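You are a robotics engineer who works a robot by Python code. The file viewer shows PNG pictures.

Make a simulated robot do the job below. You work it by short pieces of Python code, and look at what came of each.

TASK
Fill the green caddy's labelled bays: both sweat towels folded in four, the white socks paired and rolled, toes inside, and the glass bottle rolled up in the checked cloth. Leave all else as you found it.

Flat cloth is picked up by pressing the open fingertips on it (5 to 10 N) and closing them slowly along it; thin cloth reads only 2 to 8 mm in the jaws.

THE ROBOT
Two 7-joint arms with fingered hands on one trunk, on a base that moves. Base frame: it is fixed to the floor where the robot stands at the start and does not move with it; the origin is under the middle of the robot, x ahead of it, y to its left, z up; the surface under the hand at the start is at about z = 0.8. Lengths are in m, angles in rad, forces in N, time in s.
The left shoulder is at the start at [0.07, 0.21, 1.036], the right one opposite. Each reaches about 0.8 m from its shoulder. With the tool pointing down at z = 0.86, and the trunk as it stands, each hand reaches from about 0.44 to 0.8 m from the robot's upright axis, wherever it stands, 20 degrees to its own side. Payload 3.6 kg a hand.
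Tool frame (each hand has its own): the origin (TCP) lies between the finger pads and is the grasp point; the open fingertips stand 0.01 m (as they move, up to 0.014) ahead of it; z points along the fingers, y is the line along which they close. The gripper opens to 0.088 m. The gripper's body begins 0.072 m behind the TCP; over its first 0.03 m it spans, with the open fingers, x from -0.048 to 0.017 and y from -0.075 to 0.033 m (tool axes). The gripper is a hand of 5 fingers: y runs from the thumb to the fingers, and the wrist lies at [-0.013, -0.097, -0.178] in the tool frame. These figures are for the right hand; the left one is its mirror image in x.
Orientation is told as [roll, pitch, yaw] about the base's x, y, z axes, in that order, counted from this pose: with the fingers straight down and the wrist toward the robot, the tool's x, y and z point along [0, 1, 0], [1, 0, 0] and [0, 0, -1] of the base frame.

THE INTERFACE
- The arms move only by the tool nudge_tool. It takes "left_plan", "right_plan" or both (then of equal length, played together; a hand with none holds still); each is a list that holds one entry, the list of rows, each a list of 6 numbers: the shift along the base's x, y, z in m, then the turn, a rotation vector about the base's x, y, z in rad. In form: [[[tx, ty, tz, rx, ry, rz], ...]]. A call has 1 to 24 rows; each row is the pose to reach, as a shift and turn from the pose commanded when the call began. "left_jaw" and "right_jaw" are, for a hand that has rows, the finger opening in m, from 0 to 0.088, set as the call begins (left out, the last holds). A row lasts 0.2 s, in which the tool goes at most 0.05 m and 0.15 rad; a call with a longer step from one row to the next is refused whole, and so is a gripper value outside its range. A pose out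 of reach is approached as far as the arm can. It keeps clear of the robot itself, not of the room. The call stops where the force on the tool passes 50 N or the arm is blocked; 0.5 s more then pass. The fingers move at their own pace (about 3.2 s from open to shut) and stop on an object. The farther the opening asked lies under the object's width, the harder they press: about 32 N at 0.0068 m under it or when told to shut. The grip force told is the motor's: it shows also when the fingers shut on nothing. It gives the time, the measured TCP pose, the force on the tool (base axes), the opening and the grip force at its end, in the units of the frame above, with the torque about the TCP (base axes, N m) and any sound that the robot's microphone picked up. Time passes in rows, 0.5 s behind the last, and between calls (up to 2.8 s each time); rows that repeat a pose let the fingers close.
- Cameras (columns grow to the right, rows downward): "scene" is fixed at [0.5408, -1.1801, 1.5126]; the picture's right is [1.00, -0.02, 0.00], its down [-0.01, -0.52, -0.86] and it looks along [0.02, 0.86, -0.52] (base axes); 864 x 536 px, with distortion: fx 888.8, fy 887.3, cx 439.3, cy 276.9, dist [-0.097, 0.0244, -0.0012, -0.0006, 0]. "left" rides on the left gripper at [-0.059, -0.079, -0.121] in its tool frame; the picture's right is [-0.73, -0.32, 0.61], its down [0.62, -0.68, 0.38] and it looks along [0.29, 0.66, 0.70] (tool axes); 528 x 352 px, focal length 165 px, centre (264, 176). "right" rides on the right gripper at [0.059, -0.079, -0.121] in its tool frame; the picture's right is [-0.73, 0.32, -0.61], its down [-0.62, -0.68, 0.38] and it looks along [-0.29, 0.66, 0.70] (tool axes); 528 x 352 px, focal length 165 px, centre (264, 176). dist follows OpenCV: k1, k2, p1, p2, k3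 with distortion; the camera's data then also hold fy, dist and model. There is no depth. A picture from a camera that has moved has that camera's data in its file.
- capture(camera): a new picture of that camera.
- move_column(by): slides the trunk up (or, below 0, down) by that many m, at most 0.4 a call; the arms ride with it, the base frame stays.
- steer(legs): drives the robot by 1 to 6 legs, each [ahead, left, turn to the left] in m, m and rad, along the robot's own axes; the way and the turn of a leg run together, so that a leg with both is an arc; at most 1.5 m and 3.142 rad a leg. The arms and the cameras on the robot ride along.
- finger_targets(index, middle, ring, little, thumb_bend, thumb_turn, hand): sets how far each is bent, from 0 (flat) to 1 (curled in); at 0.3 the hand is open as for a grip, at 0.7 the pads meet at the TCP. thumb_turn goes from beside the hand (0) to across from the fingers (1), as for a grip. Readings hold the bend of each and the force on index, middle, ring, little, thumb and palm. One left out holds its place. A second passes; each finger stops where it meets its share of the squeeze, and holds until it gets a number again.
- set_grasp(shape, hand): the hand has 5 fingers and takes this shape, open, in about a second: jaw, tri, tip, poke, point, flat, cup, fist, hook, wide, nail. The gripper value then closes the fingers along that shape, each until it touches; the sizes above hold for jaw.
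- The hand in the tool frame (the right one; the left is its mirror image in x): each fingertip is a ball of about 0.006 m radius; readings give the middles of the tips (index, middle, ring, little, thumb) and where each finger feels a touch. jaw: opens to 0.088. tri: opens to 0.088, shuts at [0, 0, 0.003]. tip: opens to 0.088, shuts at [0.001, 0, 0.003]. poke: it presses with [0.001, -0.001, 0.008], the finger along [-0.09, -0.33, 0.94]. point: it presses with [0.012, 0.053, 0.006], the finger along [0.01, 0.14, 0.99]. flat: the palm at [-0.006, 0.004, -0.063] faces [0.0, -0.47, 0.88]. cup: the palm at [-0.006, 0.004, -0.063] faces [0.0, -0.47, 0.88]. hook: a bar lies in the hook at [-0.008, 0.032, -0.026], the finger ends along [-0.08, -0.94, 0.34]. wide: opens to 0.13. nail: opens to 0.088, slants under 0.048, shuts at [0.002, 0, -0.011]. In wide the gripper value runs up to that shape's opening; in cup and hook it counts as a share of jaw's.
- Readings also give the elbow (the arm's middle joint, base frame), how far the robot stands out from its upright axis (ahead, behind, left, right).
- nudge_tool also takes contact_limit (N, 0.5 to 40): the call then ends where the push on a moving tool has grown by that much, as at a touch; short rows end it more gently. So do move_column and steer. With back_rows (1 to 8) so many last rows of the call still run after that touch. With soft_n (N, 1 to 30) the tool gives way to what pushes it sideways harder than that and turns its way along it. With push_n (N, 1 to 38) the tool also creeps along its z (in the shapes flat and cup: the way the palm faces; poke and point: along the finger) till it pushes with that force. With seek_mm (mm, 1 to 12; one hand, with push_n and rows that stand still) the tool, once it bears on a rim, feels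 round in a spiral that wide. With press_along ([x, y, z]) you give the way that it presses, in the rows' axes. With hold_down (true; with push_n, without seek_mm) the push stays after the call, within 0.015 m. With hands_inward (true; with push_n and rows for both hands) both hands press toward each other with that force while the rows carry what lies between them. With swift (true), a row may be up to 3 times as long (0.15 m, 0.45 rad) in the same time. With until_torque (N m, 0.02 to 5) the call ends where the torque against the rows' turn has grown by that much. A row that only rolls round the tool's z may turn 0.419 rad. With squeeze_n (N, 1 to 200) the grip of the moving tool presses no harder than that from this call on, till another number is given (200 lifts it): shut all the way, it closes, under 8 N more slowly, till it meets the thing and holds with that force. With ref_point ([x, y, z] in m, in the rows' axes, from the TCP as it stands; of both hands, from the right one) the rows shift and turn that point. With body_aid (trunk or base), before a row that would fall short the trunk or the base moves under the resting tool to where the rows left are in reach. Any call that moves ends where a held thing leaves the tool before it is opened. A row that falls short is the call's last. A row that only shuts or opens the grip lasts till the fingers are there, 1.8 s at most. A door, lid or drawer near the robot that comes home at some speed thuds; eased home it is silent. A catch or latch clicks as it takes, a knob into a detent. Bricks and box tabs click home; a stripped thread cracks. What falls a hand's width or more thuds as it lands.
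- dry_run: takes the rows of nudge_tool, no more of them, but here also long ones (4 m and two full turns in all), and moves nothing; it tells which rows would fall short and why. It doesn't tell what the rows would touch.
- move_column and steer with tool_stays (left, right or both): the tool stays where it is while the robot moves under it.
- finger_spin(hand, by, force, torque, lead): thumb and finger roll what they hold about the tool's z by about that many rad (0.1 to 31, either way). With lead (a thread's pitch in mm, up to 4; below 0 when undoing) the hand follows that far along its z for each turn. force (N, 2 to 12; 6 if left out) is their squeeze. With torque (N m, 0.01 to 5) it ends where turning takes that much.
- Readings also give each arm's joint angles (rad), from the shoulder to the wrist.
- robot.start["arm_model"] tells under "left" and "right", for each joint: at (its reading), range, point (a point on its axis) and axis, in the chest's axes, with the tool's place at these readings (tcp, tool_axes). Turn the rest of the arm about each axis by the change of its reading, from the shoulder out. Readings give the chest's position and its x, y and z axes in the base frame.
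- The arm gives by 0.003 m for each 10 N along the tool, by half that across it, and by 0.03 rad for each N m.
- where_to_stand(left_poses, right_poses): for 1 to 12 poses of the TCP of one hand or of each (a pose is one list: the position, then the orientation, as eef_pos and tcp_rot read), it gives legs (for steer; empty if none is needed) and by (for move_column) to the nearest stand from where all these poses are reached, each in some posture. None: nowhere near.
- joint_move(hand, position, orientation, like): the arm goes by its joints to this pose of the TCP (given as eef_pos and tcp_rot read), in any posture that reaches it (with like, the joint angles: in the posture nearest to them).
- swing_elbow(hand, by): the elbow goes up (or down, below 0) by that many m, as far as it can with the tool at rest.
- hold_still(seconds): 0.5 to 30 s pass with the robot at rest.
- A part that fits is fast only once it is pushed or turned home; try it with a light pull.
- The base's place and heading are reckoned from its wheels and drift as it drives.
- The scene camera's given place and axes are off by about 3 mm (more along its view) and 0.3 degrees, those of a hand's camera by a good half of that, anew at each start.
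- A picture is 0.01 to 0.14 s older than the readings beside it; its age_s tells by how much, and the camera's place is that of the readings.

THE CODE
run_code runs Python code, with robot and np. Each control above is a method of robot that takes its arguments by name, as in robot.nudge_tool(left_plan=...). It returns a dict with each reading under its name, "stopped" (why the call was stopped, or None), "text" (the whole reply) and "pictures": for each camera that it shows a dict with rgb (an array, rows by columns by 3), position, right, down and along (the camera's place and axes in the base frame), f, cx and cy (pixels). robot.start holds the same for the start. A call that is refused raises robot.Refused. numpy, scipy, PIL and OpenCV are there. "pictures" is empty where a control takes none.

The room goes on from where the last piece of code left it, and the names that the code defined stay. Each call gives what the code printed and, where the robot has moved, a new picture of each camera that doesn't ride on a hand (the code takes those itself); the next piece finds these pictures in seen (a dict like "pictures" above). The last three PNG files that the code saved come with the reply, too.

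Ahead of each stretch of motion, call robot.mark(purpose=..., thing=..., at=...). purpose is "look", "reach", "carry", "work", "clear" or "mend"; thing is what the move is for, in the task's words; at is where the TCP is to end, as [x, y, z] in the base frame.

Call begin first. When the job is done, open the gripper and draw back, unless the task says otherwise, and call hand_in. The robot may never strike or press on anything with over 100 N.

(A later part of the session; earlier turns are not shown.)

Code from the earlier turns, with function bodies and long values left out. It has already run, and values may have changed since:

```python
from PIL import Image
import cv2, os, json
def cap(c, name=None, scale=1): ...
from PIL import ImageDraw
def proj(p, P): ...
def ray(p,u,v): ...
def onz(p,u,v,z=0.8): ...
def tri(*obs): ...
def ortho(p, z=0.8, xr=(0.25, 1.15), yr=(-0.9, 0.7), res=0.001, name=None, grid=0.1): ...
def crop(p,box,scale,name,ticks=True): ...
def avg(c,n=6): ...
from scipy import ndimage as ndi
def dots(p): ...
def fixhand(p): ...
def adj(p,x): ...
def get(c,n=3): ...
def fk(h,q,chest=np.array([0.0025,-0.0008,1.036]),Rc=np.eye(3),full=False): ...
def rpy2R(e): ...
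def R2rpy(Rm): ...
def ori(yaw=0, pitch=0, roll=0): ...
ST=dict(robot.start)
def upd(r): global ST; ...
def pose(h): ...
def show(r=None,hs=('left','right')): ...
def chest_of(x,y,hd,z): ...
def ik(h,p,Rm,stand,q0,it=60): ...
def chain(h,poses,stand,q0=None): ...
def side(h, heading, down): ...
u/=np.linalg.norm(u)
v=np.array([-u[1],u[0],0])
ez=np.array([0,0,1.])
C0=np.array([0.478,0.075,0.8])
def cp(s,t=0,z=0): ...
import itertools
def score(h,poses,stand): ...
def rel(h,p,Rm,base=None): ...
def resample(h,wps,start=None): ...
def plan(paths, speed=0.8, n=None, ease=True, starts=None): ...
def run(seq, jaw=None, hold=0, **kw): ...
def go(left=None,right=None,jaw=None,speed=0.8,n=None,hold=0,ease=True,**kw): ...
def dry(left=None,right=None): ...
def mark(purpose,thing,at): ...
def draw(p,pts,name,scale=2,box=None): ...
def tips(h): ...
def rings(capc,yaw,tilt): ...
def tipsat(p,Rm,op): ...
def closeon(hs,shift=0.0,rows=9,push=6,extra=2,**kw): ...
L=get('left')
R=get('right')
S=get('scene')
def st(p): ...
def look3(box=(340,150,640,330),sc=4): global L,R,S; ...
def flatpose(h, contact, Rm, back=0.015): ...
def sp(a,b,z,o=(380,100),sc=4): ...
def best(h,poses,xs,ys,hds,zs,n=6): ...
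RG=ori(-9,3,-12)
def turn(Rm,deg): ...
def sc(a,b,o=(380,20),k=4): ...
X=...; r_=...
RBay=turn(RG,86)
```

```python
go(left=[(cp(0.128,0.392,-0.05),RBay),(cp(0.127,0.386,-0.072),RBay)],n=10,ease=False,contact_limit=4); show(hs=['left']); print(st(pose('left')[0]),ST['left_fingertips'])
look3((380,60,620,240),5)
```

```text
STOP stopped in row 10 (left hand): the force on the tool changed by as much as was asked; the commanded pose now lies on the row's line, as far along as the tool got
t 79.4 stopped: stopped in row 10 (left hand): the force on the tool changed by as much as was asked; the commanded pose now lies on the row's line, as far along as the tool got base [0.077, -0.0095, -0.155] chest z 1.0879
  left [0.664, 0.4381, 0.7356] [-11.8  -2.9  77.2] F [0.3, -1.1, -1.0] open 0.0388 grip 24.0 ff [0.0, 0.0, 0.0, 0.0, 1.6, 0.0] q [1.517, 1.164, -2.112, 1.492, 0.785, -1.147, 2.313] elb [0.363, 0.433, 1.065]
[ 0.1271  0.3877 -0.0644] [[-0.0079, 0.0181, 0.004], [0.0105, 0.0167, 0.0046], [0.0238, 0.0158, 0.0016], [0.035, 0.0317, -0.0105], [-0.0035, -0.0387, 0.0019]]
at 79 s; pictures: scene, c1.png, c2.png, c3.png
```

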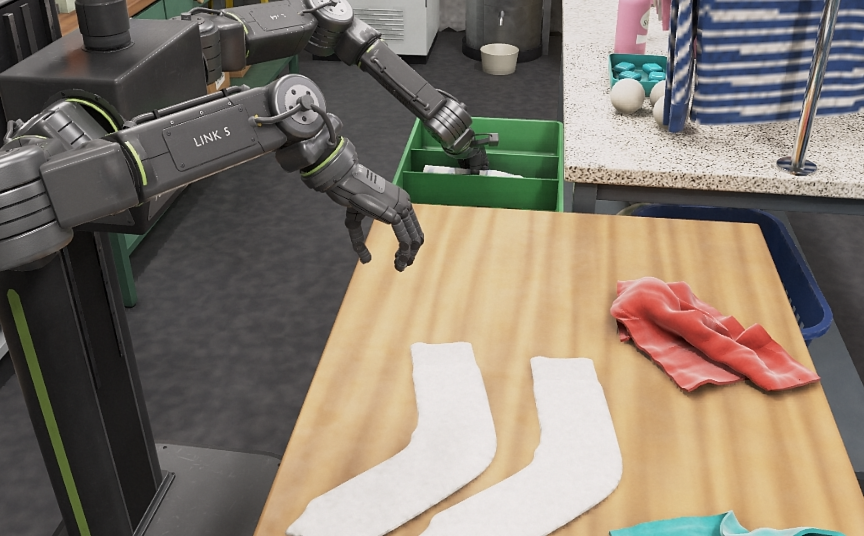

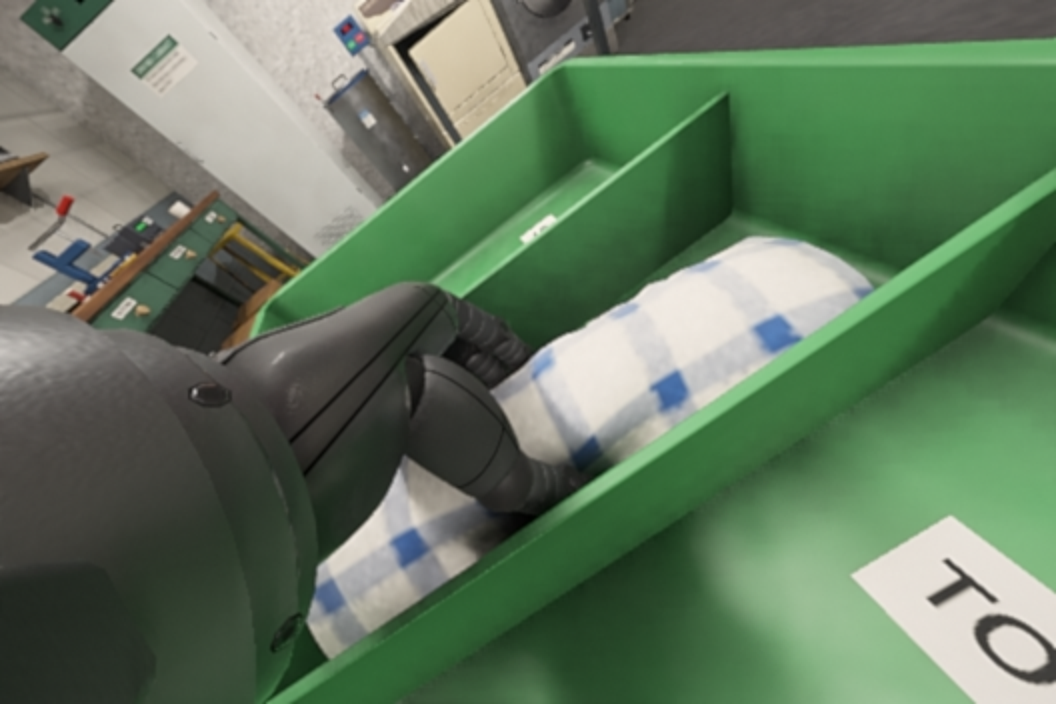

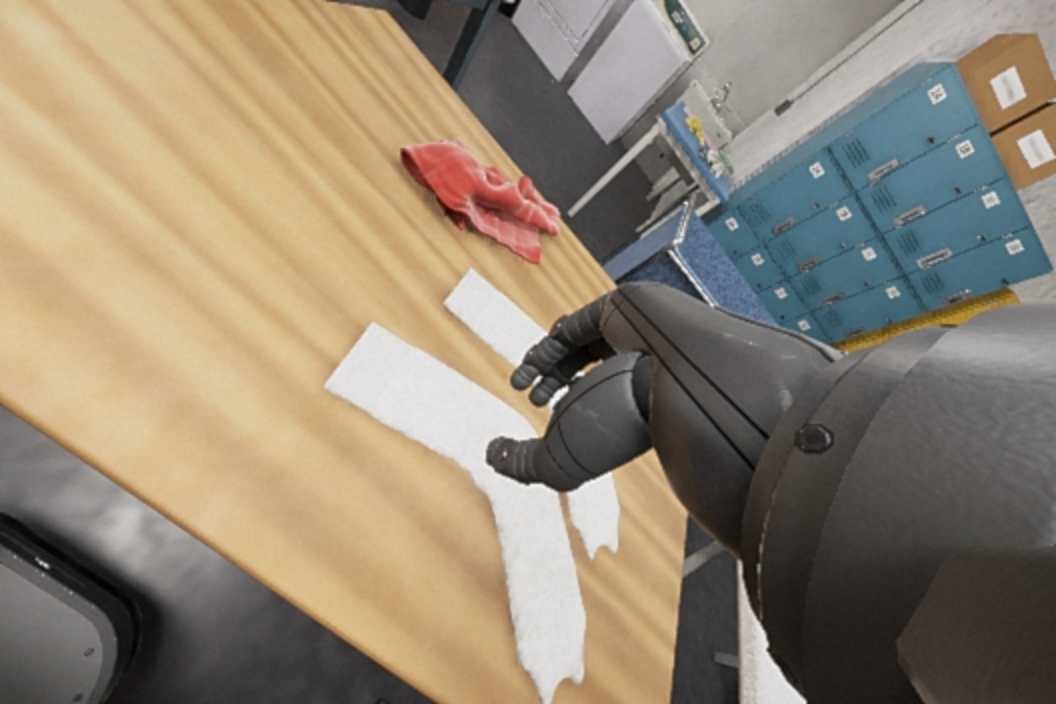

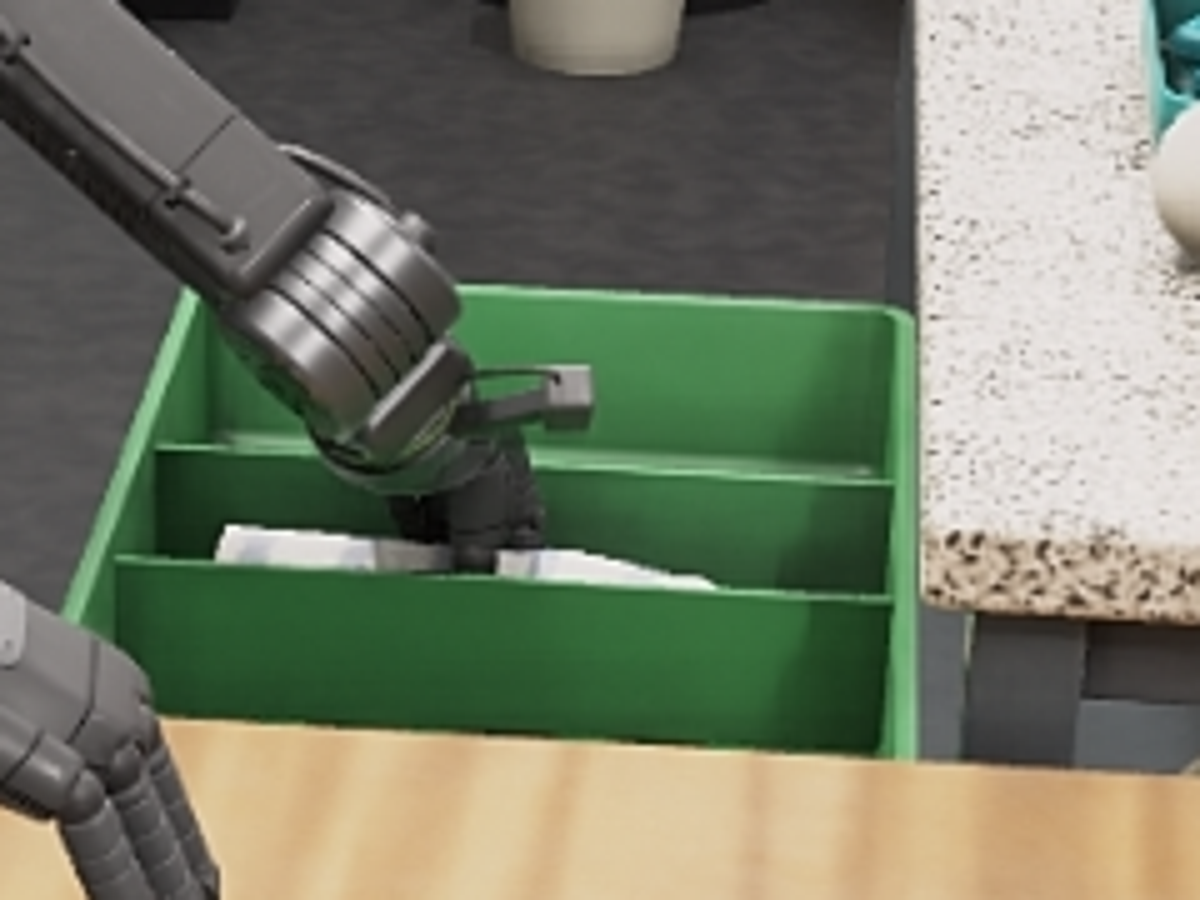

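```python
p,Rm=pose('left')
mark('clear','glass bottle in the checked cloth',cp(0.11,0.35,0.12))
run({'left':[(p,Rm)]*5},jaw={'left':0.066})
go(left=[(p+ez*0.06,Rm),(cp(0.11,0.36,0.11),turn(Rm,-15))],speed=0.6); show(hs=['left'])
look3((380,60,620,240),5)
```

```text
t 83.3 stopped: None base [0.077, -0.0095, -0.155] chest z 1.0889
  left [0.6431, 0.4129, 0.91] [-11.9  -3.4  62.3] F [-0.8, -0.8, 0.1] open 0.0654 grip 0.1 ff [0.0, 0.1, 0.0, 0.0, 0.0, 0.1] q [1.892, 1.452, -1.958, 1.878, 0.853, -1.408, 1.82] elb [0.289, 0.475, 1.098]
at 83 s; pictures: scene, c1.png, c2.png, c3.png
```

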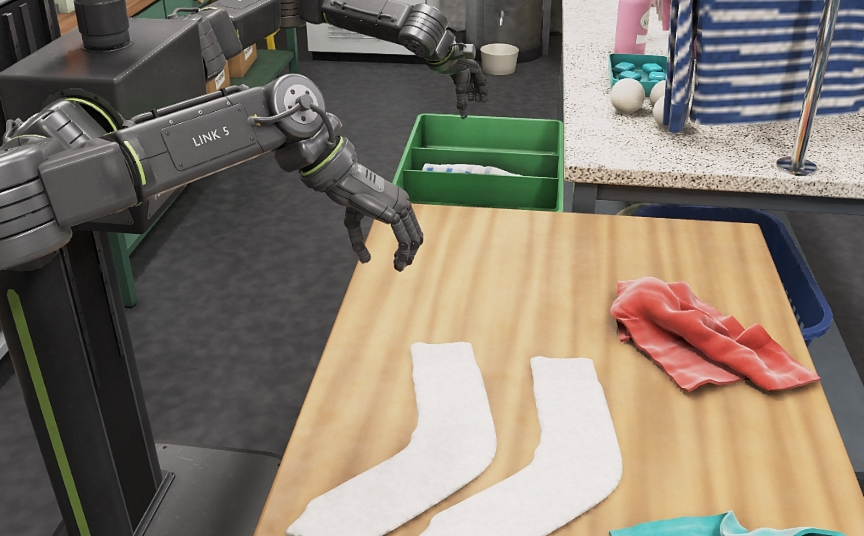

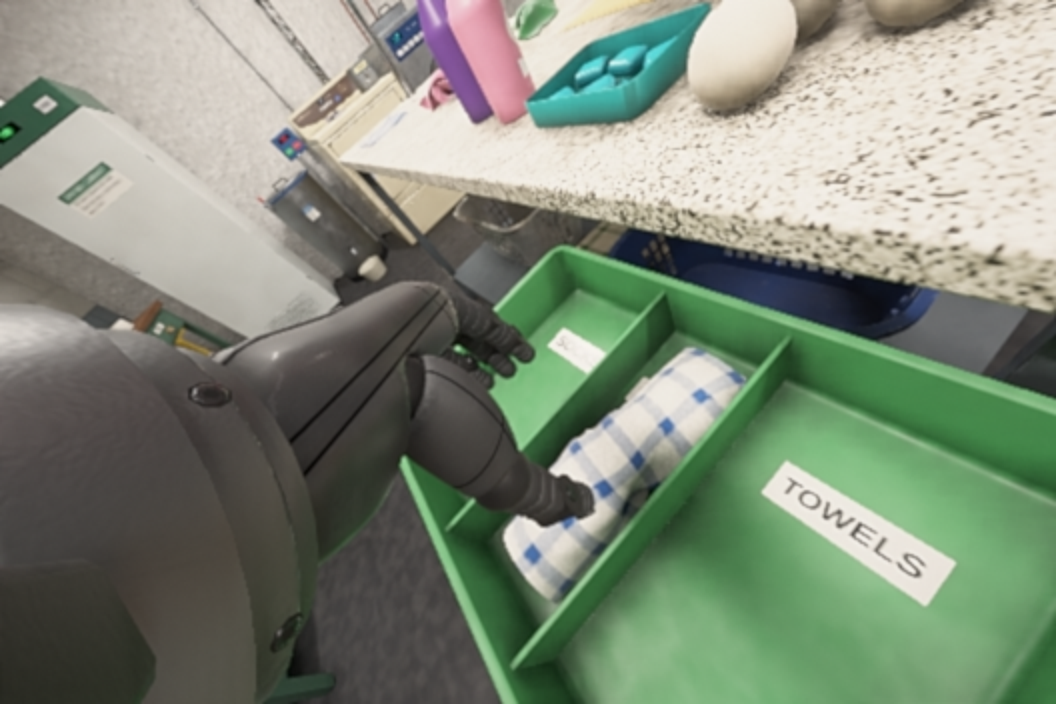

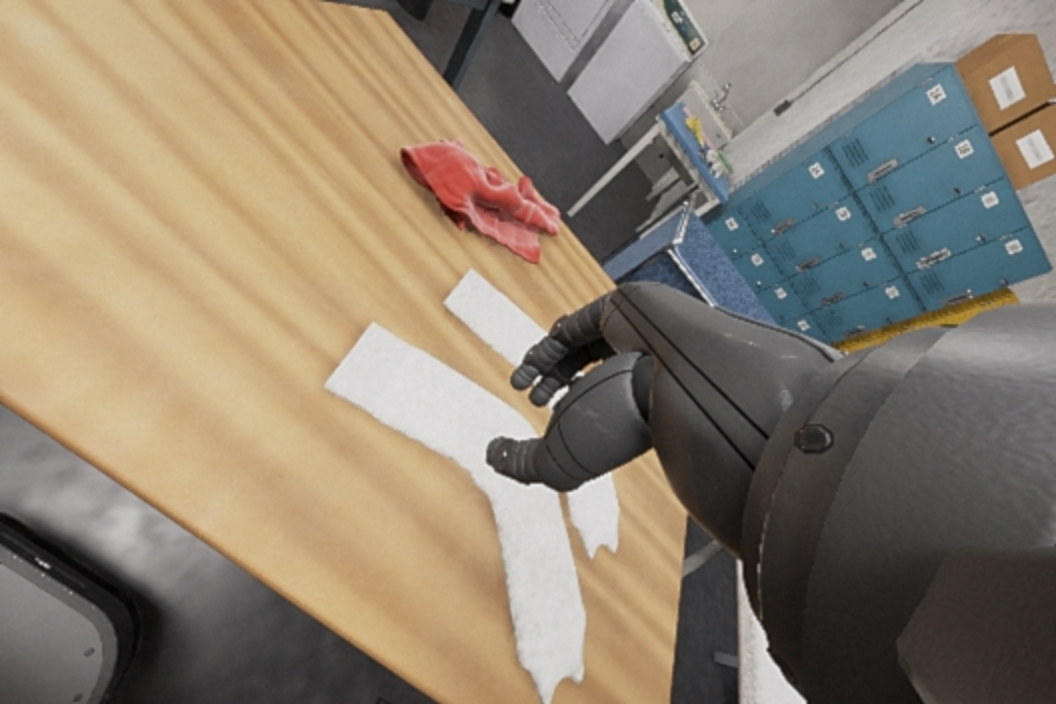

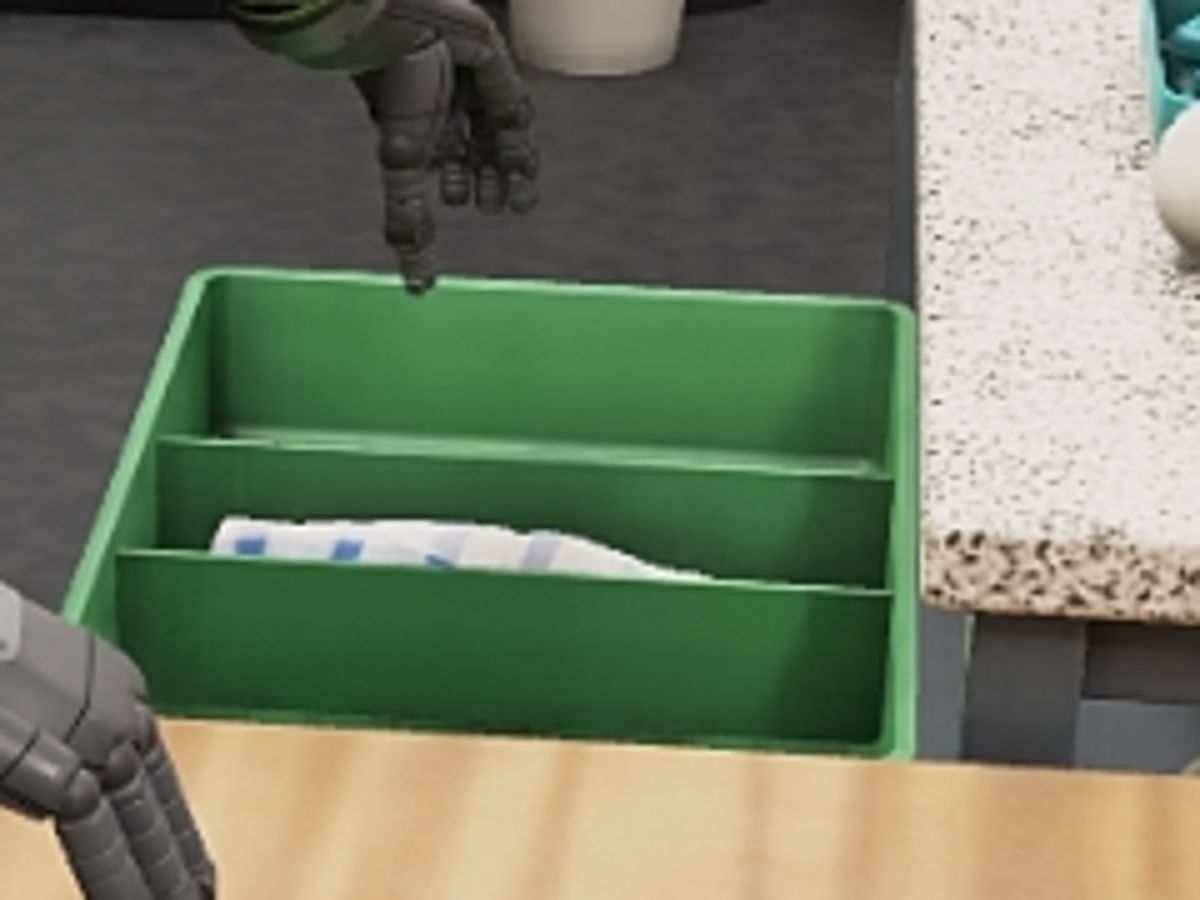

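```python
LCAD=L; SCAD=S
def orthot(p,z=0.8,sr=(-0.05,0.65),tr=(-0.85,0.2),res=0.001,name=None,grid=0.05,marks=(),gain=None):
    ts=np.arange(tr[1],tr[0],-res); ss=np.arange(sr[1],sr[0],-res)
    T_,S_=np.meshgrid(ts,ss)
    P=C0+S_[...,None]*u+T_[...,None]*v; P[...,2]=z
    uv=proj(p,P).astype(np.float32)
    d=P-p['position']; zz=d@p['along']; ang=np.hypot(d@p['right'],d@p['down'])/np.maximum(zz,1e-3)
    img=cv2.remap(p['rgb'],uv[...,0],uv[...,1],cv2.INTER_CUBIC)
    img[(zz<0.01)|((ang>0.9)&('dist' in p))]=0
    raw=img.copy()
    if gain: img=np.clip((img.astype(float)-gain[0])*255/(gain[1]-gain[0]),0,255).astype(np.uint8)
    im=Image.fromarray(img); dr=ImageDraw.Draw(im,'RGBA')
    if grid:
        for x in np.arange(np.ceil(sr[0]/grid-1e-6)*grid,sr[1],grid):
            r=(sr[1]-x)/res; dr.line([(0,r),(im.width,r)],fill=(0,0,0,70)); dr.text((2,r+1),f'{x:.2f}',fill=(255,0,255))
        for y in np.arange(np.ceil(tr[0]/grid-1e-6)*grid,tr[1],grid):
            c=(tr[1]-y)/res; dr.line([(c,0),(c,im.height)],fill=(0,0,0,70)); dr.text((c+2,2),f'{y:.2f}',fill=(255,0,255))
    for m in marks:
        c=(tr[1]-m[1])/res; r=(sr[1]-m[0])/res; dr.ellipse([c-4,r-4,c+4,r+4],outline=(0,0,255),width=2)
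    if name: im.save(name)
    return raw
orthot(S,0.805,(-0.05,0.45),(-0.85,-0.15),0.0006,'c1.png'); orthot(R,0.805,(-0.05,0.45),(-0.85,-0.15),0.0006,'c2.png'); crop(S,(270,330,640,536),4,'c3.png')
```

```text
at 83 s; pictures: c1.png, c2.png, c3.png
```

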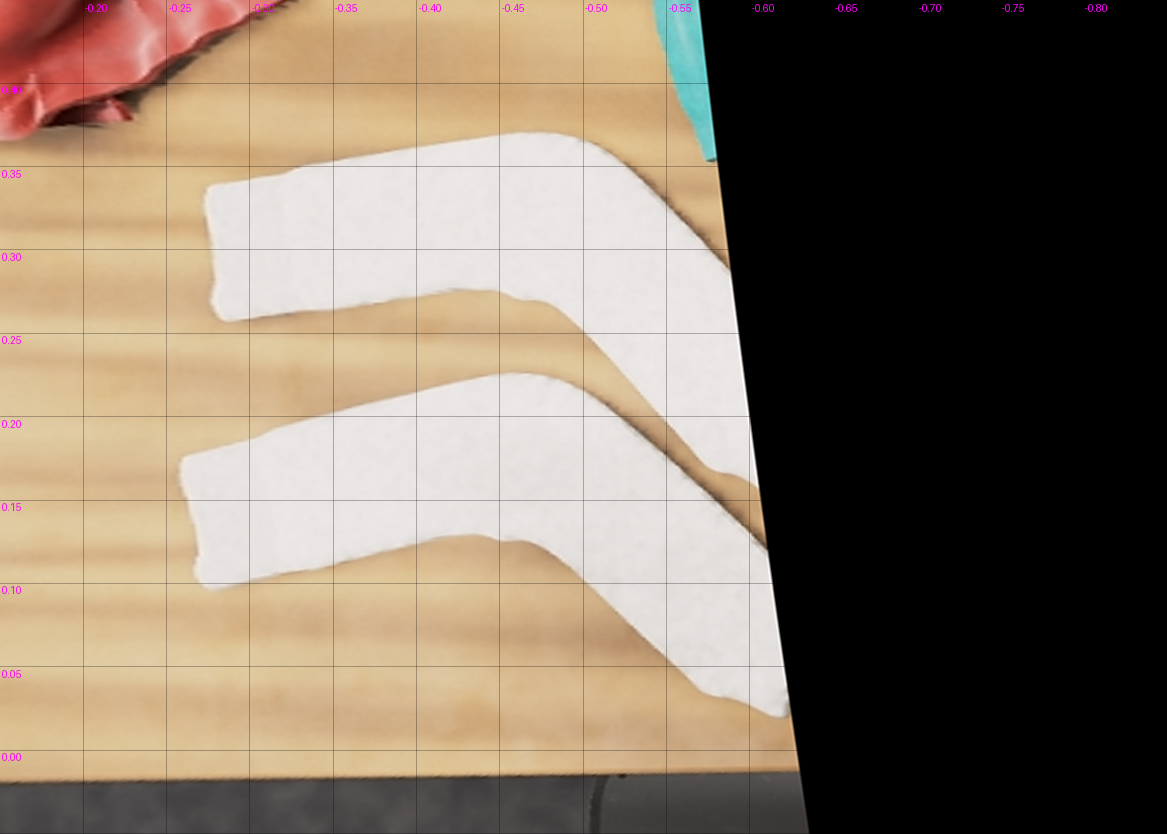

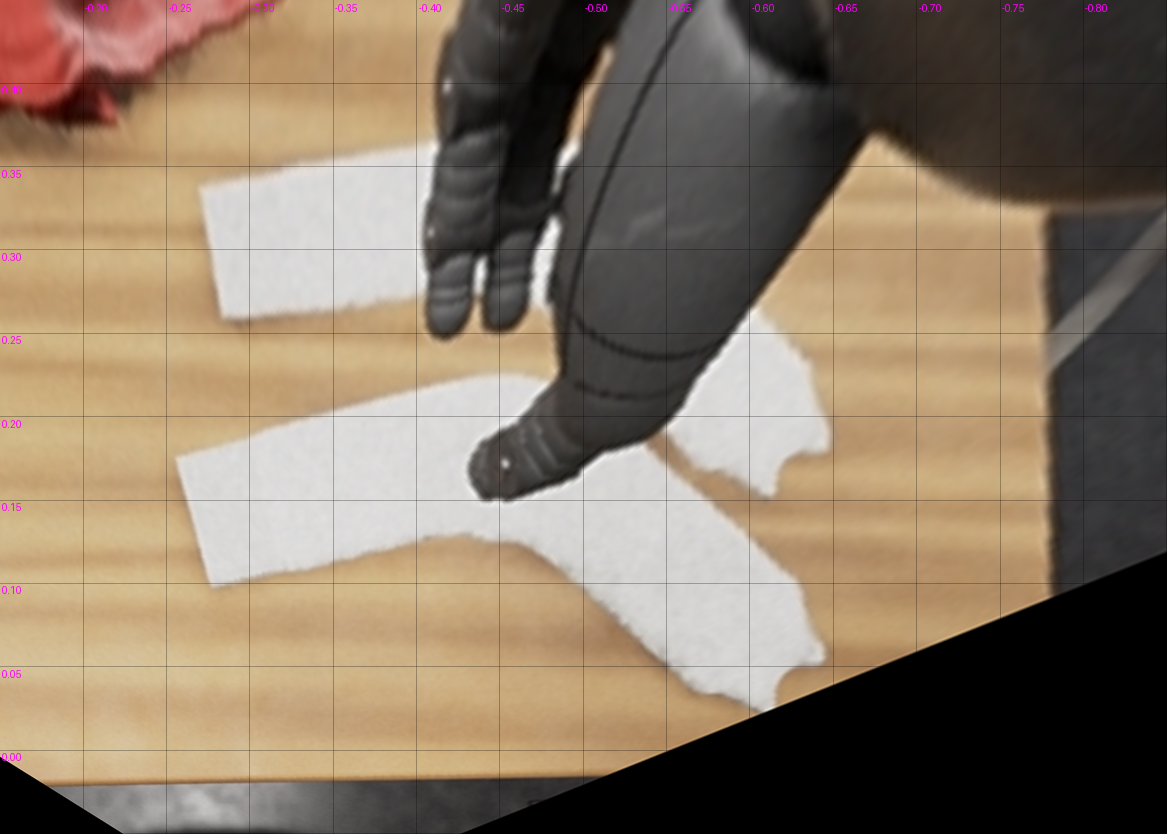

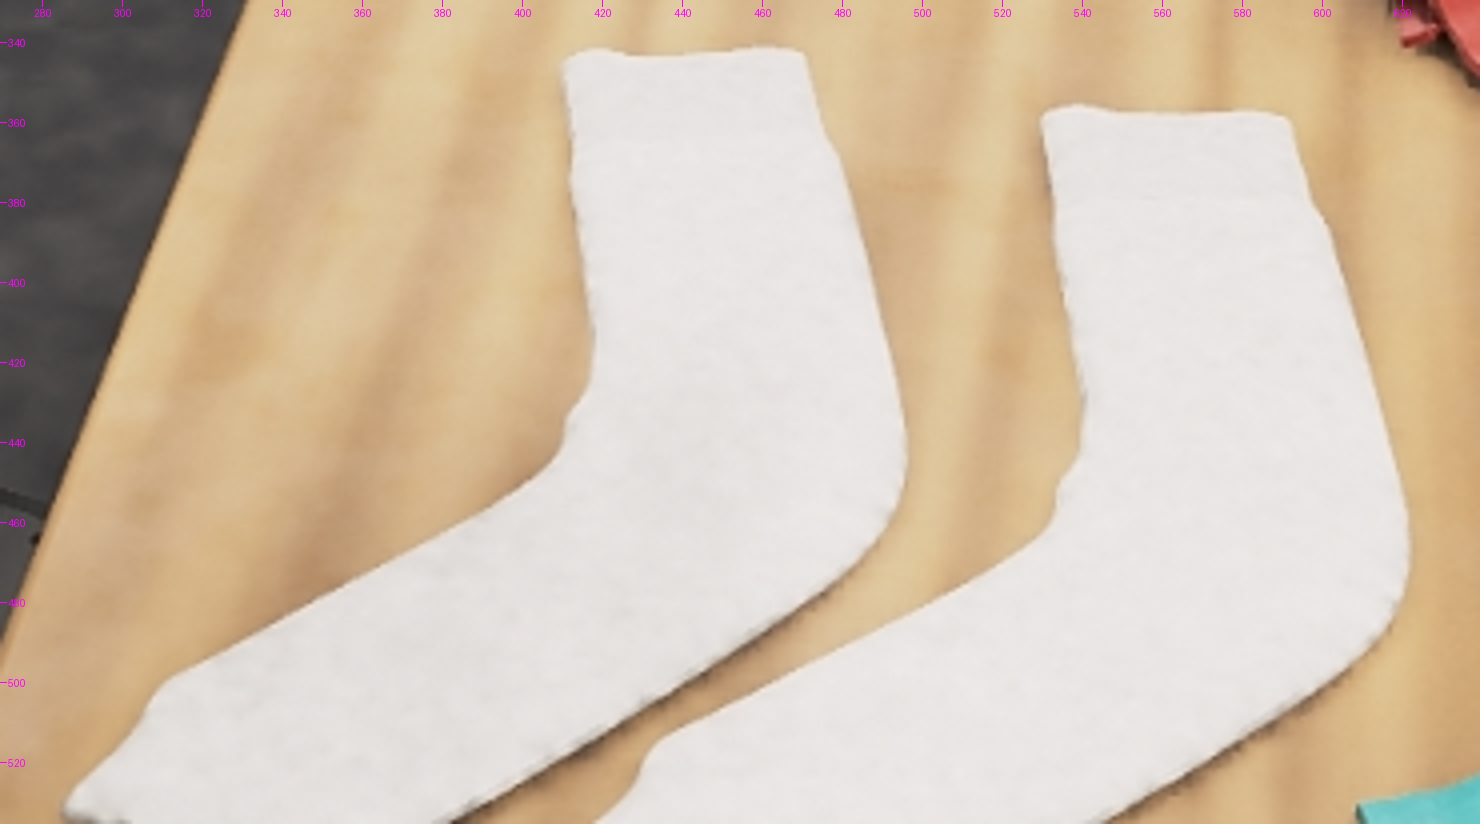

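```python
def O(yaw=0,pitch=0,roll=0): return ori(yaw-9,pitch,roll)   # yaw in table axes
def standt(s,t,hd,z): P=cp(s,t); return (P[0],P[1],hd-9,z)
PLs=[(cp(0.303,-0.315,0.012),O(-82)),(cp(0.25,-0.31,0.08),O(-80)),(cp(0.145,-0.303,0.016),O(-77))]
PRs=[(cp(0.204,-0.598,0.012),O(44)),(cp(0.075,-0.59,0.016),O(49)),(cp(0.12,-0.54,0.03),O(49,-40)),(cp(0.08,-0.58,0.0),O(49,20)),(cp(0.17,-0.45,0.02),O(90,20)),(cp(0.17,-0.42,0.03),O(95,-40)),(cp(0.13,-0.25,0.02),O(103,20))]
res=[]
for s_,t_,hd,z in itertools.product((-0.40,-0.47),(-0.35,-0.45,-0.55),(0,15),(1.09,)):
    sd=standt(s_,t_,hd,z); a=score('left',PLs,sd); b=score('right',PRs,sd)
    res.append((round(min(a.min(),b.min()),2),(s_,t_,hd,z),a.round(2),b.round(2)))
res.sort(key=lambda r:-r[0])
for r in res: print(r)
```

```text
(np.float64(-0.42), (-0.4, -0.45, 0, 1.09), array([-0.42,  0.14,  0.42]), array([ 0.58,  0.47,  0.13,  0.45,  0.36, -0.04,  0.21]))
(np.float64(-0.47), (-0.4, -0.35, 0, 1.09), array([-0.47,  0.2 ,  0.47]), array([0.56, 0.55, 0.13, 0.56, 0.25, 0.1 , 0.3 ]))
(np.float64(-1.09), (-0.4, -0.45, 15, 1.09), array([-1.09, -0.37,  0.33]), array([0.65, 0.28, 0.13, 0.29, 0.48, 0.11, 0.46]))
(np.float64(-1.14), (-0.4, -0.55, 15, 1.09), array([-1.14, -0.56,  0.23]), array([ 0.58,  0.3 ,  0.14,  0.26,  0.57, -0.03,  0.33]))
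(np.float64(-1.15), (-0.4, -0.35, 15, 1.09), array([-1.15, -0.41,  0.39]), array([0.68, 0.39, 0.08, 0.43, 0.36, 0.13, 0.42]))
(np.float64(-1.22), (-0.47, -0.45, 0, 1.09), array([-1.22, -0.51,  0.3 ]), array([ 0.53,  0.59,  0.02,  0.73, -0.01, -0.54, -0.56]))
(np.float64(-1.27), (-0.47, -0.35, 0, 1.09), array([-1.27, -0.53,  0.37]), array([ 0.46,  0.59,  0.05,  0.84,  0.05, -0.23, -0.17]))
(np.float64(-1.74), (-0.4, -0.55, 0, 1.09), array([-0.55, -0.04,  0.32]), array([ 0.56,  0.5 ,  0.08,  0.46,  0.43, -1.74, -1.19]))
(np.float64(-1.9), (-0.47, -0.35, 15, 1.09), array([-1.9 , -1.19, -0.04]), array([0.57, 0.65, 0.08, 0.34, 0.35, 0.07, 0.24]))
(np.float64(-1.92), (-0.47, -0.45, 15, 1.09), array([-1.92, -1.13,  0.02]), array([ 0.61,  0.56,  0.09,  0.54,  0.3 , -0.08,  0.24]))
(np.float64(-1.98), (-0.47, -0.55, 0, 1.09), array([-1.3 , -0.71,  0.35]), array([ 0.55,  0.55, -0.39,  0.74, -0.2 , -1.98, -1.8 ]))
(np.float64(-2.04), (-0.47, -0.55, 15, 1.09), array([-2.04, -1.28, -0.14]), array([ 0.59,  0.56,  0.07,  0.52,  0.37, -0.48, -0.44]))
at 83 s; pictures: none, as the robot has not moved
```

```python
PLs=[(cp(0.303,-0.315,0.012),O(-70)),(cp(0.25,-0.31,0.08),O(-68)),(cp(0.145,-0.303,0.016),O(-65))]
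res=[]
for s_,t_,hd,z in itertools.product((-0.35,-0.38),(-0.36,-0.43),(0,),(1.04,1.09)):
    sd=standt(s_,t_,hd,z); a=score('left',PLs,sd); b=score('right',PRs,sd)
    res.append((round(min(a.min(),b.min()),2),(s_,t_,hd,z),a.round(2),b.round(2)))
res.sort(key=lambda r:-r[0])
for r in res: print(r)
print(st(np.r_[ST['robot x, y, heading'][:2],0.8]), ST['stands out'])
```

```text
(np.float64(0.15), (-0.35, -0.36, 0, 1.09), array([0.37, 0.41, 0.56]), array([0.61, 0.34, 0.15, 0.37, 0.36, 0.15, 0.42]))
(np.float64(0.12), (-0.35, -0.43, 0, 1.09), array([0.33, 0.37, 0.57]), array([0.6 , 0.29, 0.17, 0.29, 0.45, 0.12, 0.45]))
(np.float64(0.11), (-0.35, -0.36, 0, 1.04), array([0.33, 0.35, 0.51]), array([0.52, 0.3 , 0.11, 0.29, 0.34, 0.12, 0.4 ]))
(np.float64(0.08), (-0.35, -0.43, 0, 1.04), array([0.29, 0.32, 0.5 ]), array([0.52, 0.24, 0.13, 0.21, 0.42, 0.08, 0.43]))
(np.float64(0.08), (-0.38, -0.36, 0, 1.04), array([0.12, 0.31, 0.5 ]), array([0.5 , 0.41, 0.1 , 0.4 , 0.28, 0.08, 0.34]))
(np.float64(0.05), (-0.38, -0.43, 0, 1.09), array([0.05, 0.33, 0.55]), array([0.59, 0.4 , 0.15, 0.39, 0.38, 0.07, 0.37]))
(np.float64(0.03), (-0.38, -0.43, 0, 1.04), array([0.2 , 0.28, 0.48]), array([0.52, 0.36, 0.11, 0.31, 0.36, 0.03, 0.36]))
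(np.float64(-0.03), (-0.38, -0.36, 0, 1.09), array([-0.03,  0.37,  0.56]), array([0.58, 0.46, 0.14, 0.47, 0.3 , 0.12, 0.35]))
[-0.3829 -0.146   0.    ] [0.52, 0.27, 0.58, 0.55]
at 83 s; pictures: none, as the robot has not moved
```

```python
RLs=O(-70); RRs=O(44)
GL=cp(0.303,-0.315,0.017); GR=cp(0.204,-0.598,0.017)
mark('reach','white socks',GL+ez*0.06)
upd(robot.steer(legs=[[0.033,-0.234,0.0]])); show()
dry(left=[(cp(0.24,-0.1,0.16),O(-10)),(GL+ez*0.07,RLs),(GL,RLs)],right=[(cp(0.16,-0.62,0.16),O(25)),(GR+ez*0.07,RRs),(GR,RRs)])
look3((270,230,864,536),2.5)
```

```text
t 85.2 stopped: None base [0.0729, -0.247, -0.158] chest z 1.0889
  left [0.6395, 0.1759, 0.9089] [-12.   -3.2  62.3] F [-0.2, -0.4, 0.4] open 0.0654 grip 0.1 ff [0.1, 0.1, 0.0, 0.1, 0.1, 0.0] q [1.89, 1.454, -1.958, 1.878, 0.853, -1.408, 1.822] elb [0.285, 0.236, 1.098]
  right [0.4962, -0.5363, 1.0008] [ 0.2  0.  -0.1] F [0.4, -0.2, 0.7] open 0.0264 grip 0.1 ff [0.0, 0.0, 0.1, 0.1, 0.0, 0.1] q [2.274, 1.157, -2.04, 2.236, 1.375, -1.145, 0.974] elb [0.184, -0.753, 1.174]
every row is in reach
at 85 s; pictures: scene, c1.png, c2.png, c3.png
```

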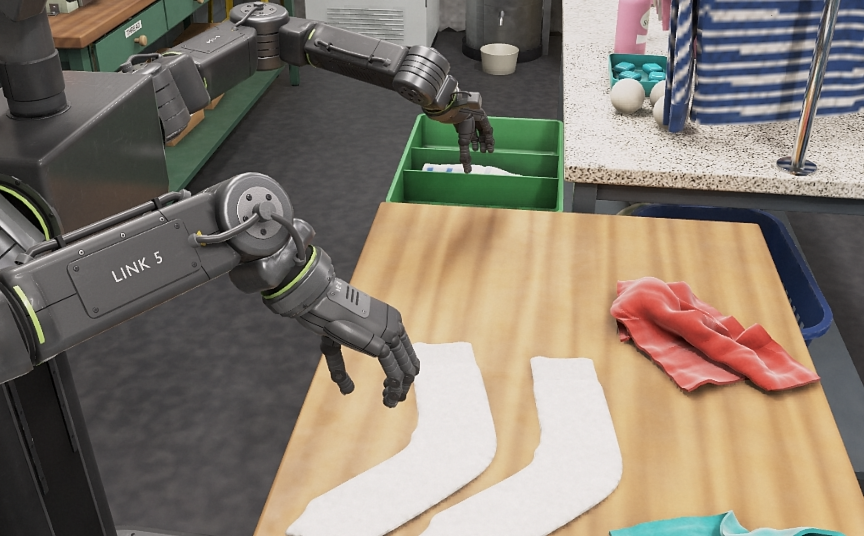

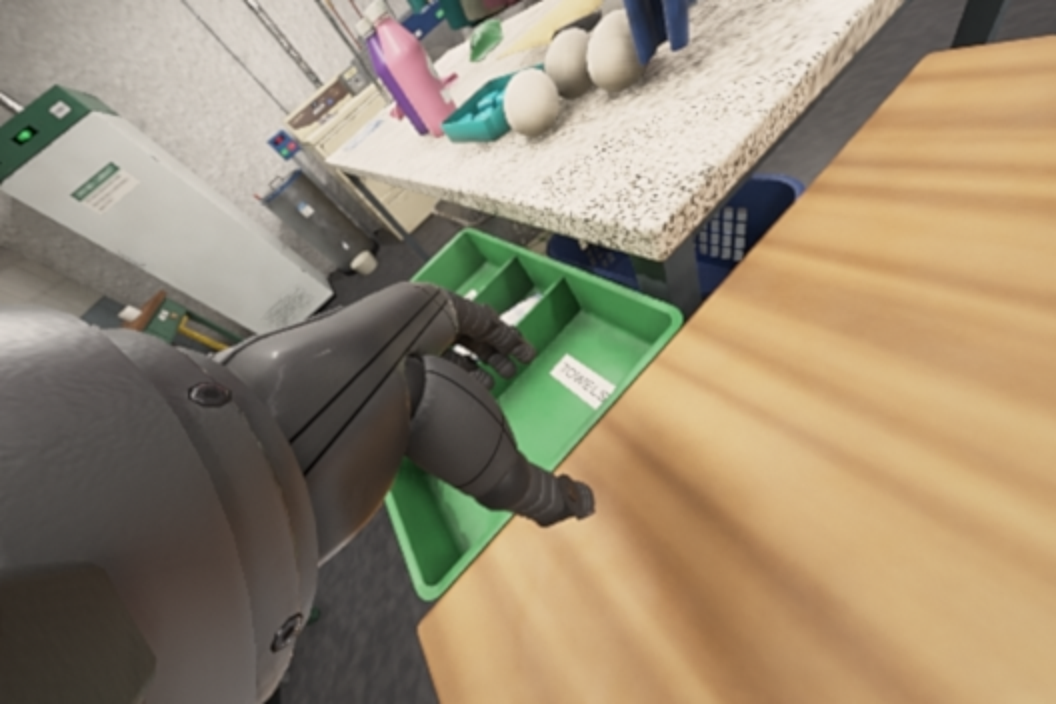

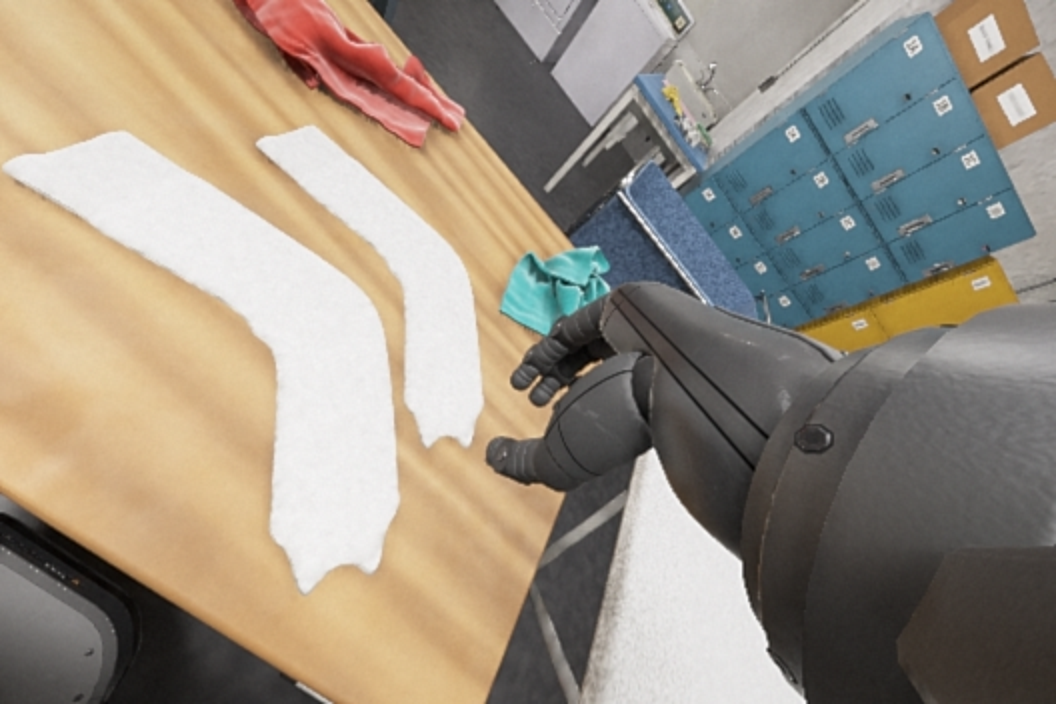

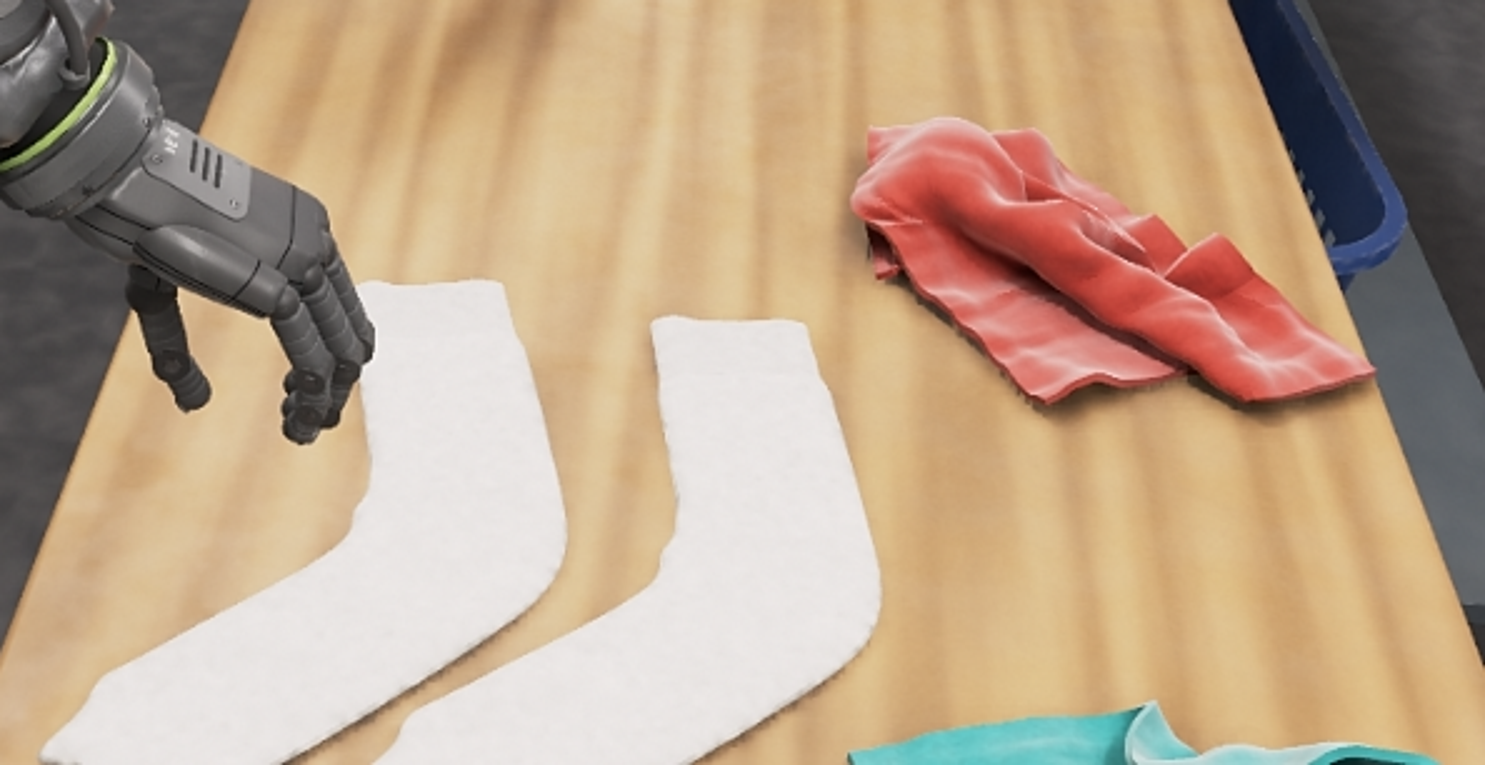

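```python
sr,tr_,rs=(-0.05,0.45),(-0.75,-0.2),0.001
def white(p,z=0.805,sr=sr,tr=tr_,res=rs):
    im=orthot(p,z,sr,tr,res,grid=None).astype(float)
    m=(im.min(-1)>150)&((im[...,0]-im[...,2])<32)
    return ndi.binary_opening(m,iterations=2)
def comps(m,sr=sr,tr=tr_,res=rs,minsz=3000):
    lab,n=ndi.label(m); out=[]
    for i in range(1,n+1):
        r_,c_=np.nonzero(lab==i)
        if len(r_)>minsz: out.append(np.c_[sr[1]-r_*res,tr[1]-c_*res])
    return sorted(out,key=lambda a:a[:,0].mean())
mR=white(R); mS=white(S); cs=comps(mR)
def pca(a):
    c=a.mean(0); w,V=np.linalg.eigh(np.cov((a-c).T)); d=V[:,1]*np.sign(V[1,1]); return c,np.degrees(np.arctan2(d[1],d[0]))
for a in cs: print(len(a),pca(a))
SA,SB=cs[0],cs[1]
ov=np.stack([mR,mS,mS],-1).astype(np.uint8)*255; Image.fromarray(ov).resize((1100,1000)).save('c1.png')
orthot(R,0.805,sr,tr_,0.0005,'c2.png',marks=[st(GL),st(GR)])
orthot(R,0.81,(0.25,0.7),(-0.85,-0.4),0.0005,'c3.png'); RTEAL=R
```

```text
36232 (array([ 0.1413, -0.4556]), np.float64(75.83547877030729))
36416 (array([ 0.2857, -0.4665]), np.float64(70.59286244128646))
at 85 s; pictures: c1.png, c2.png, c3.png
```

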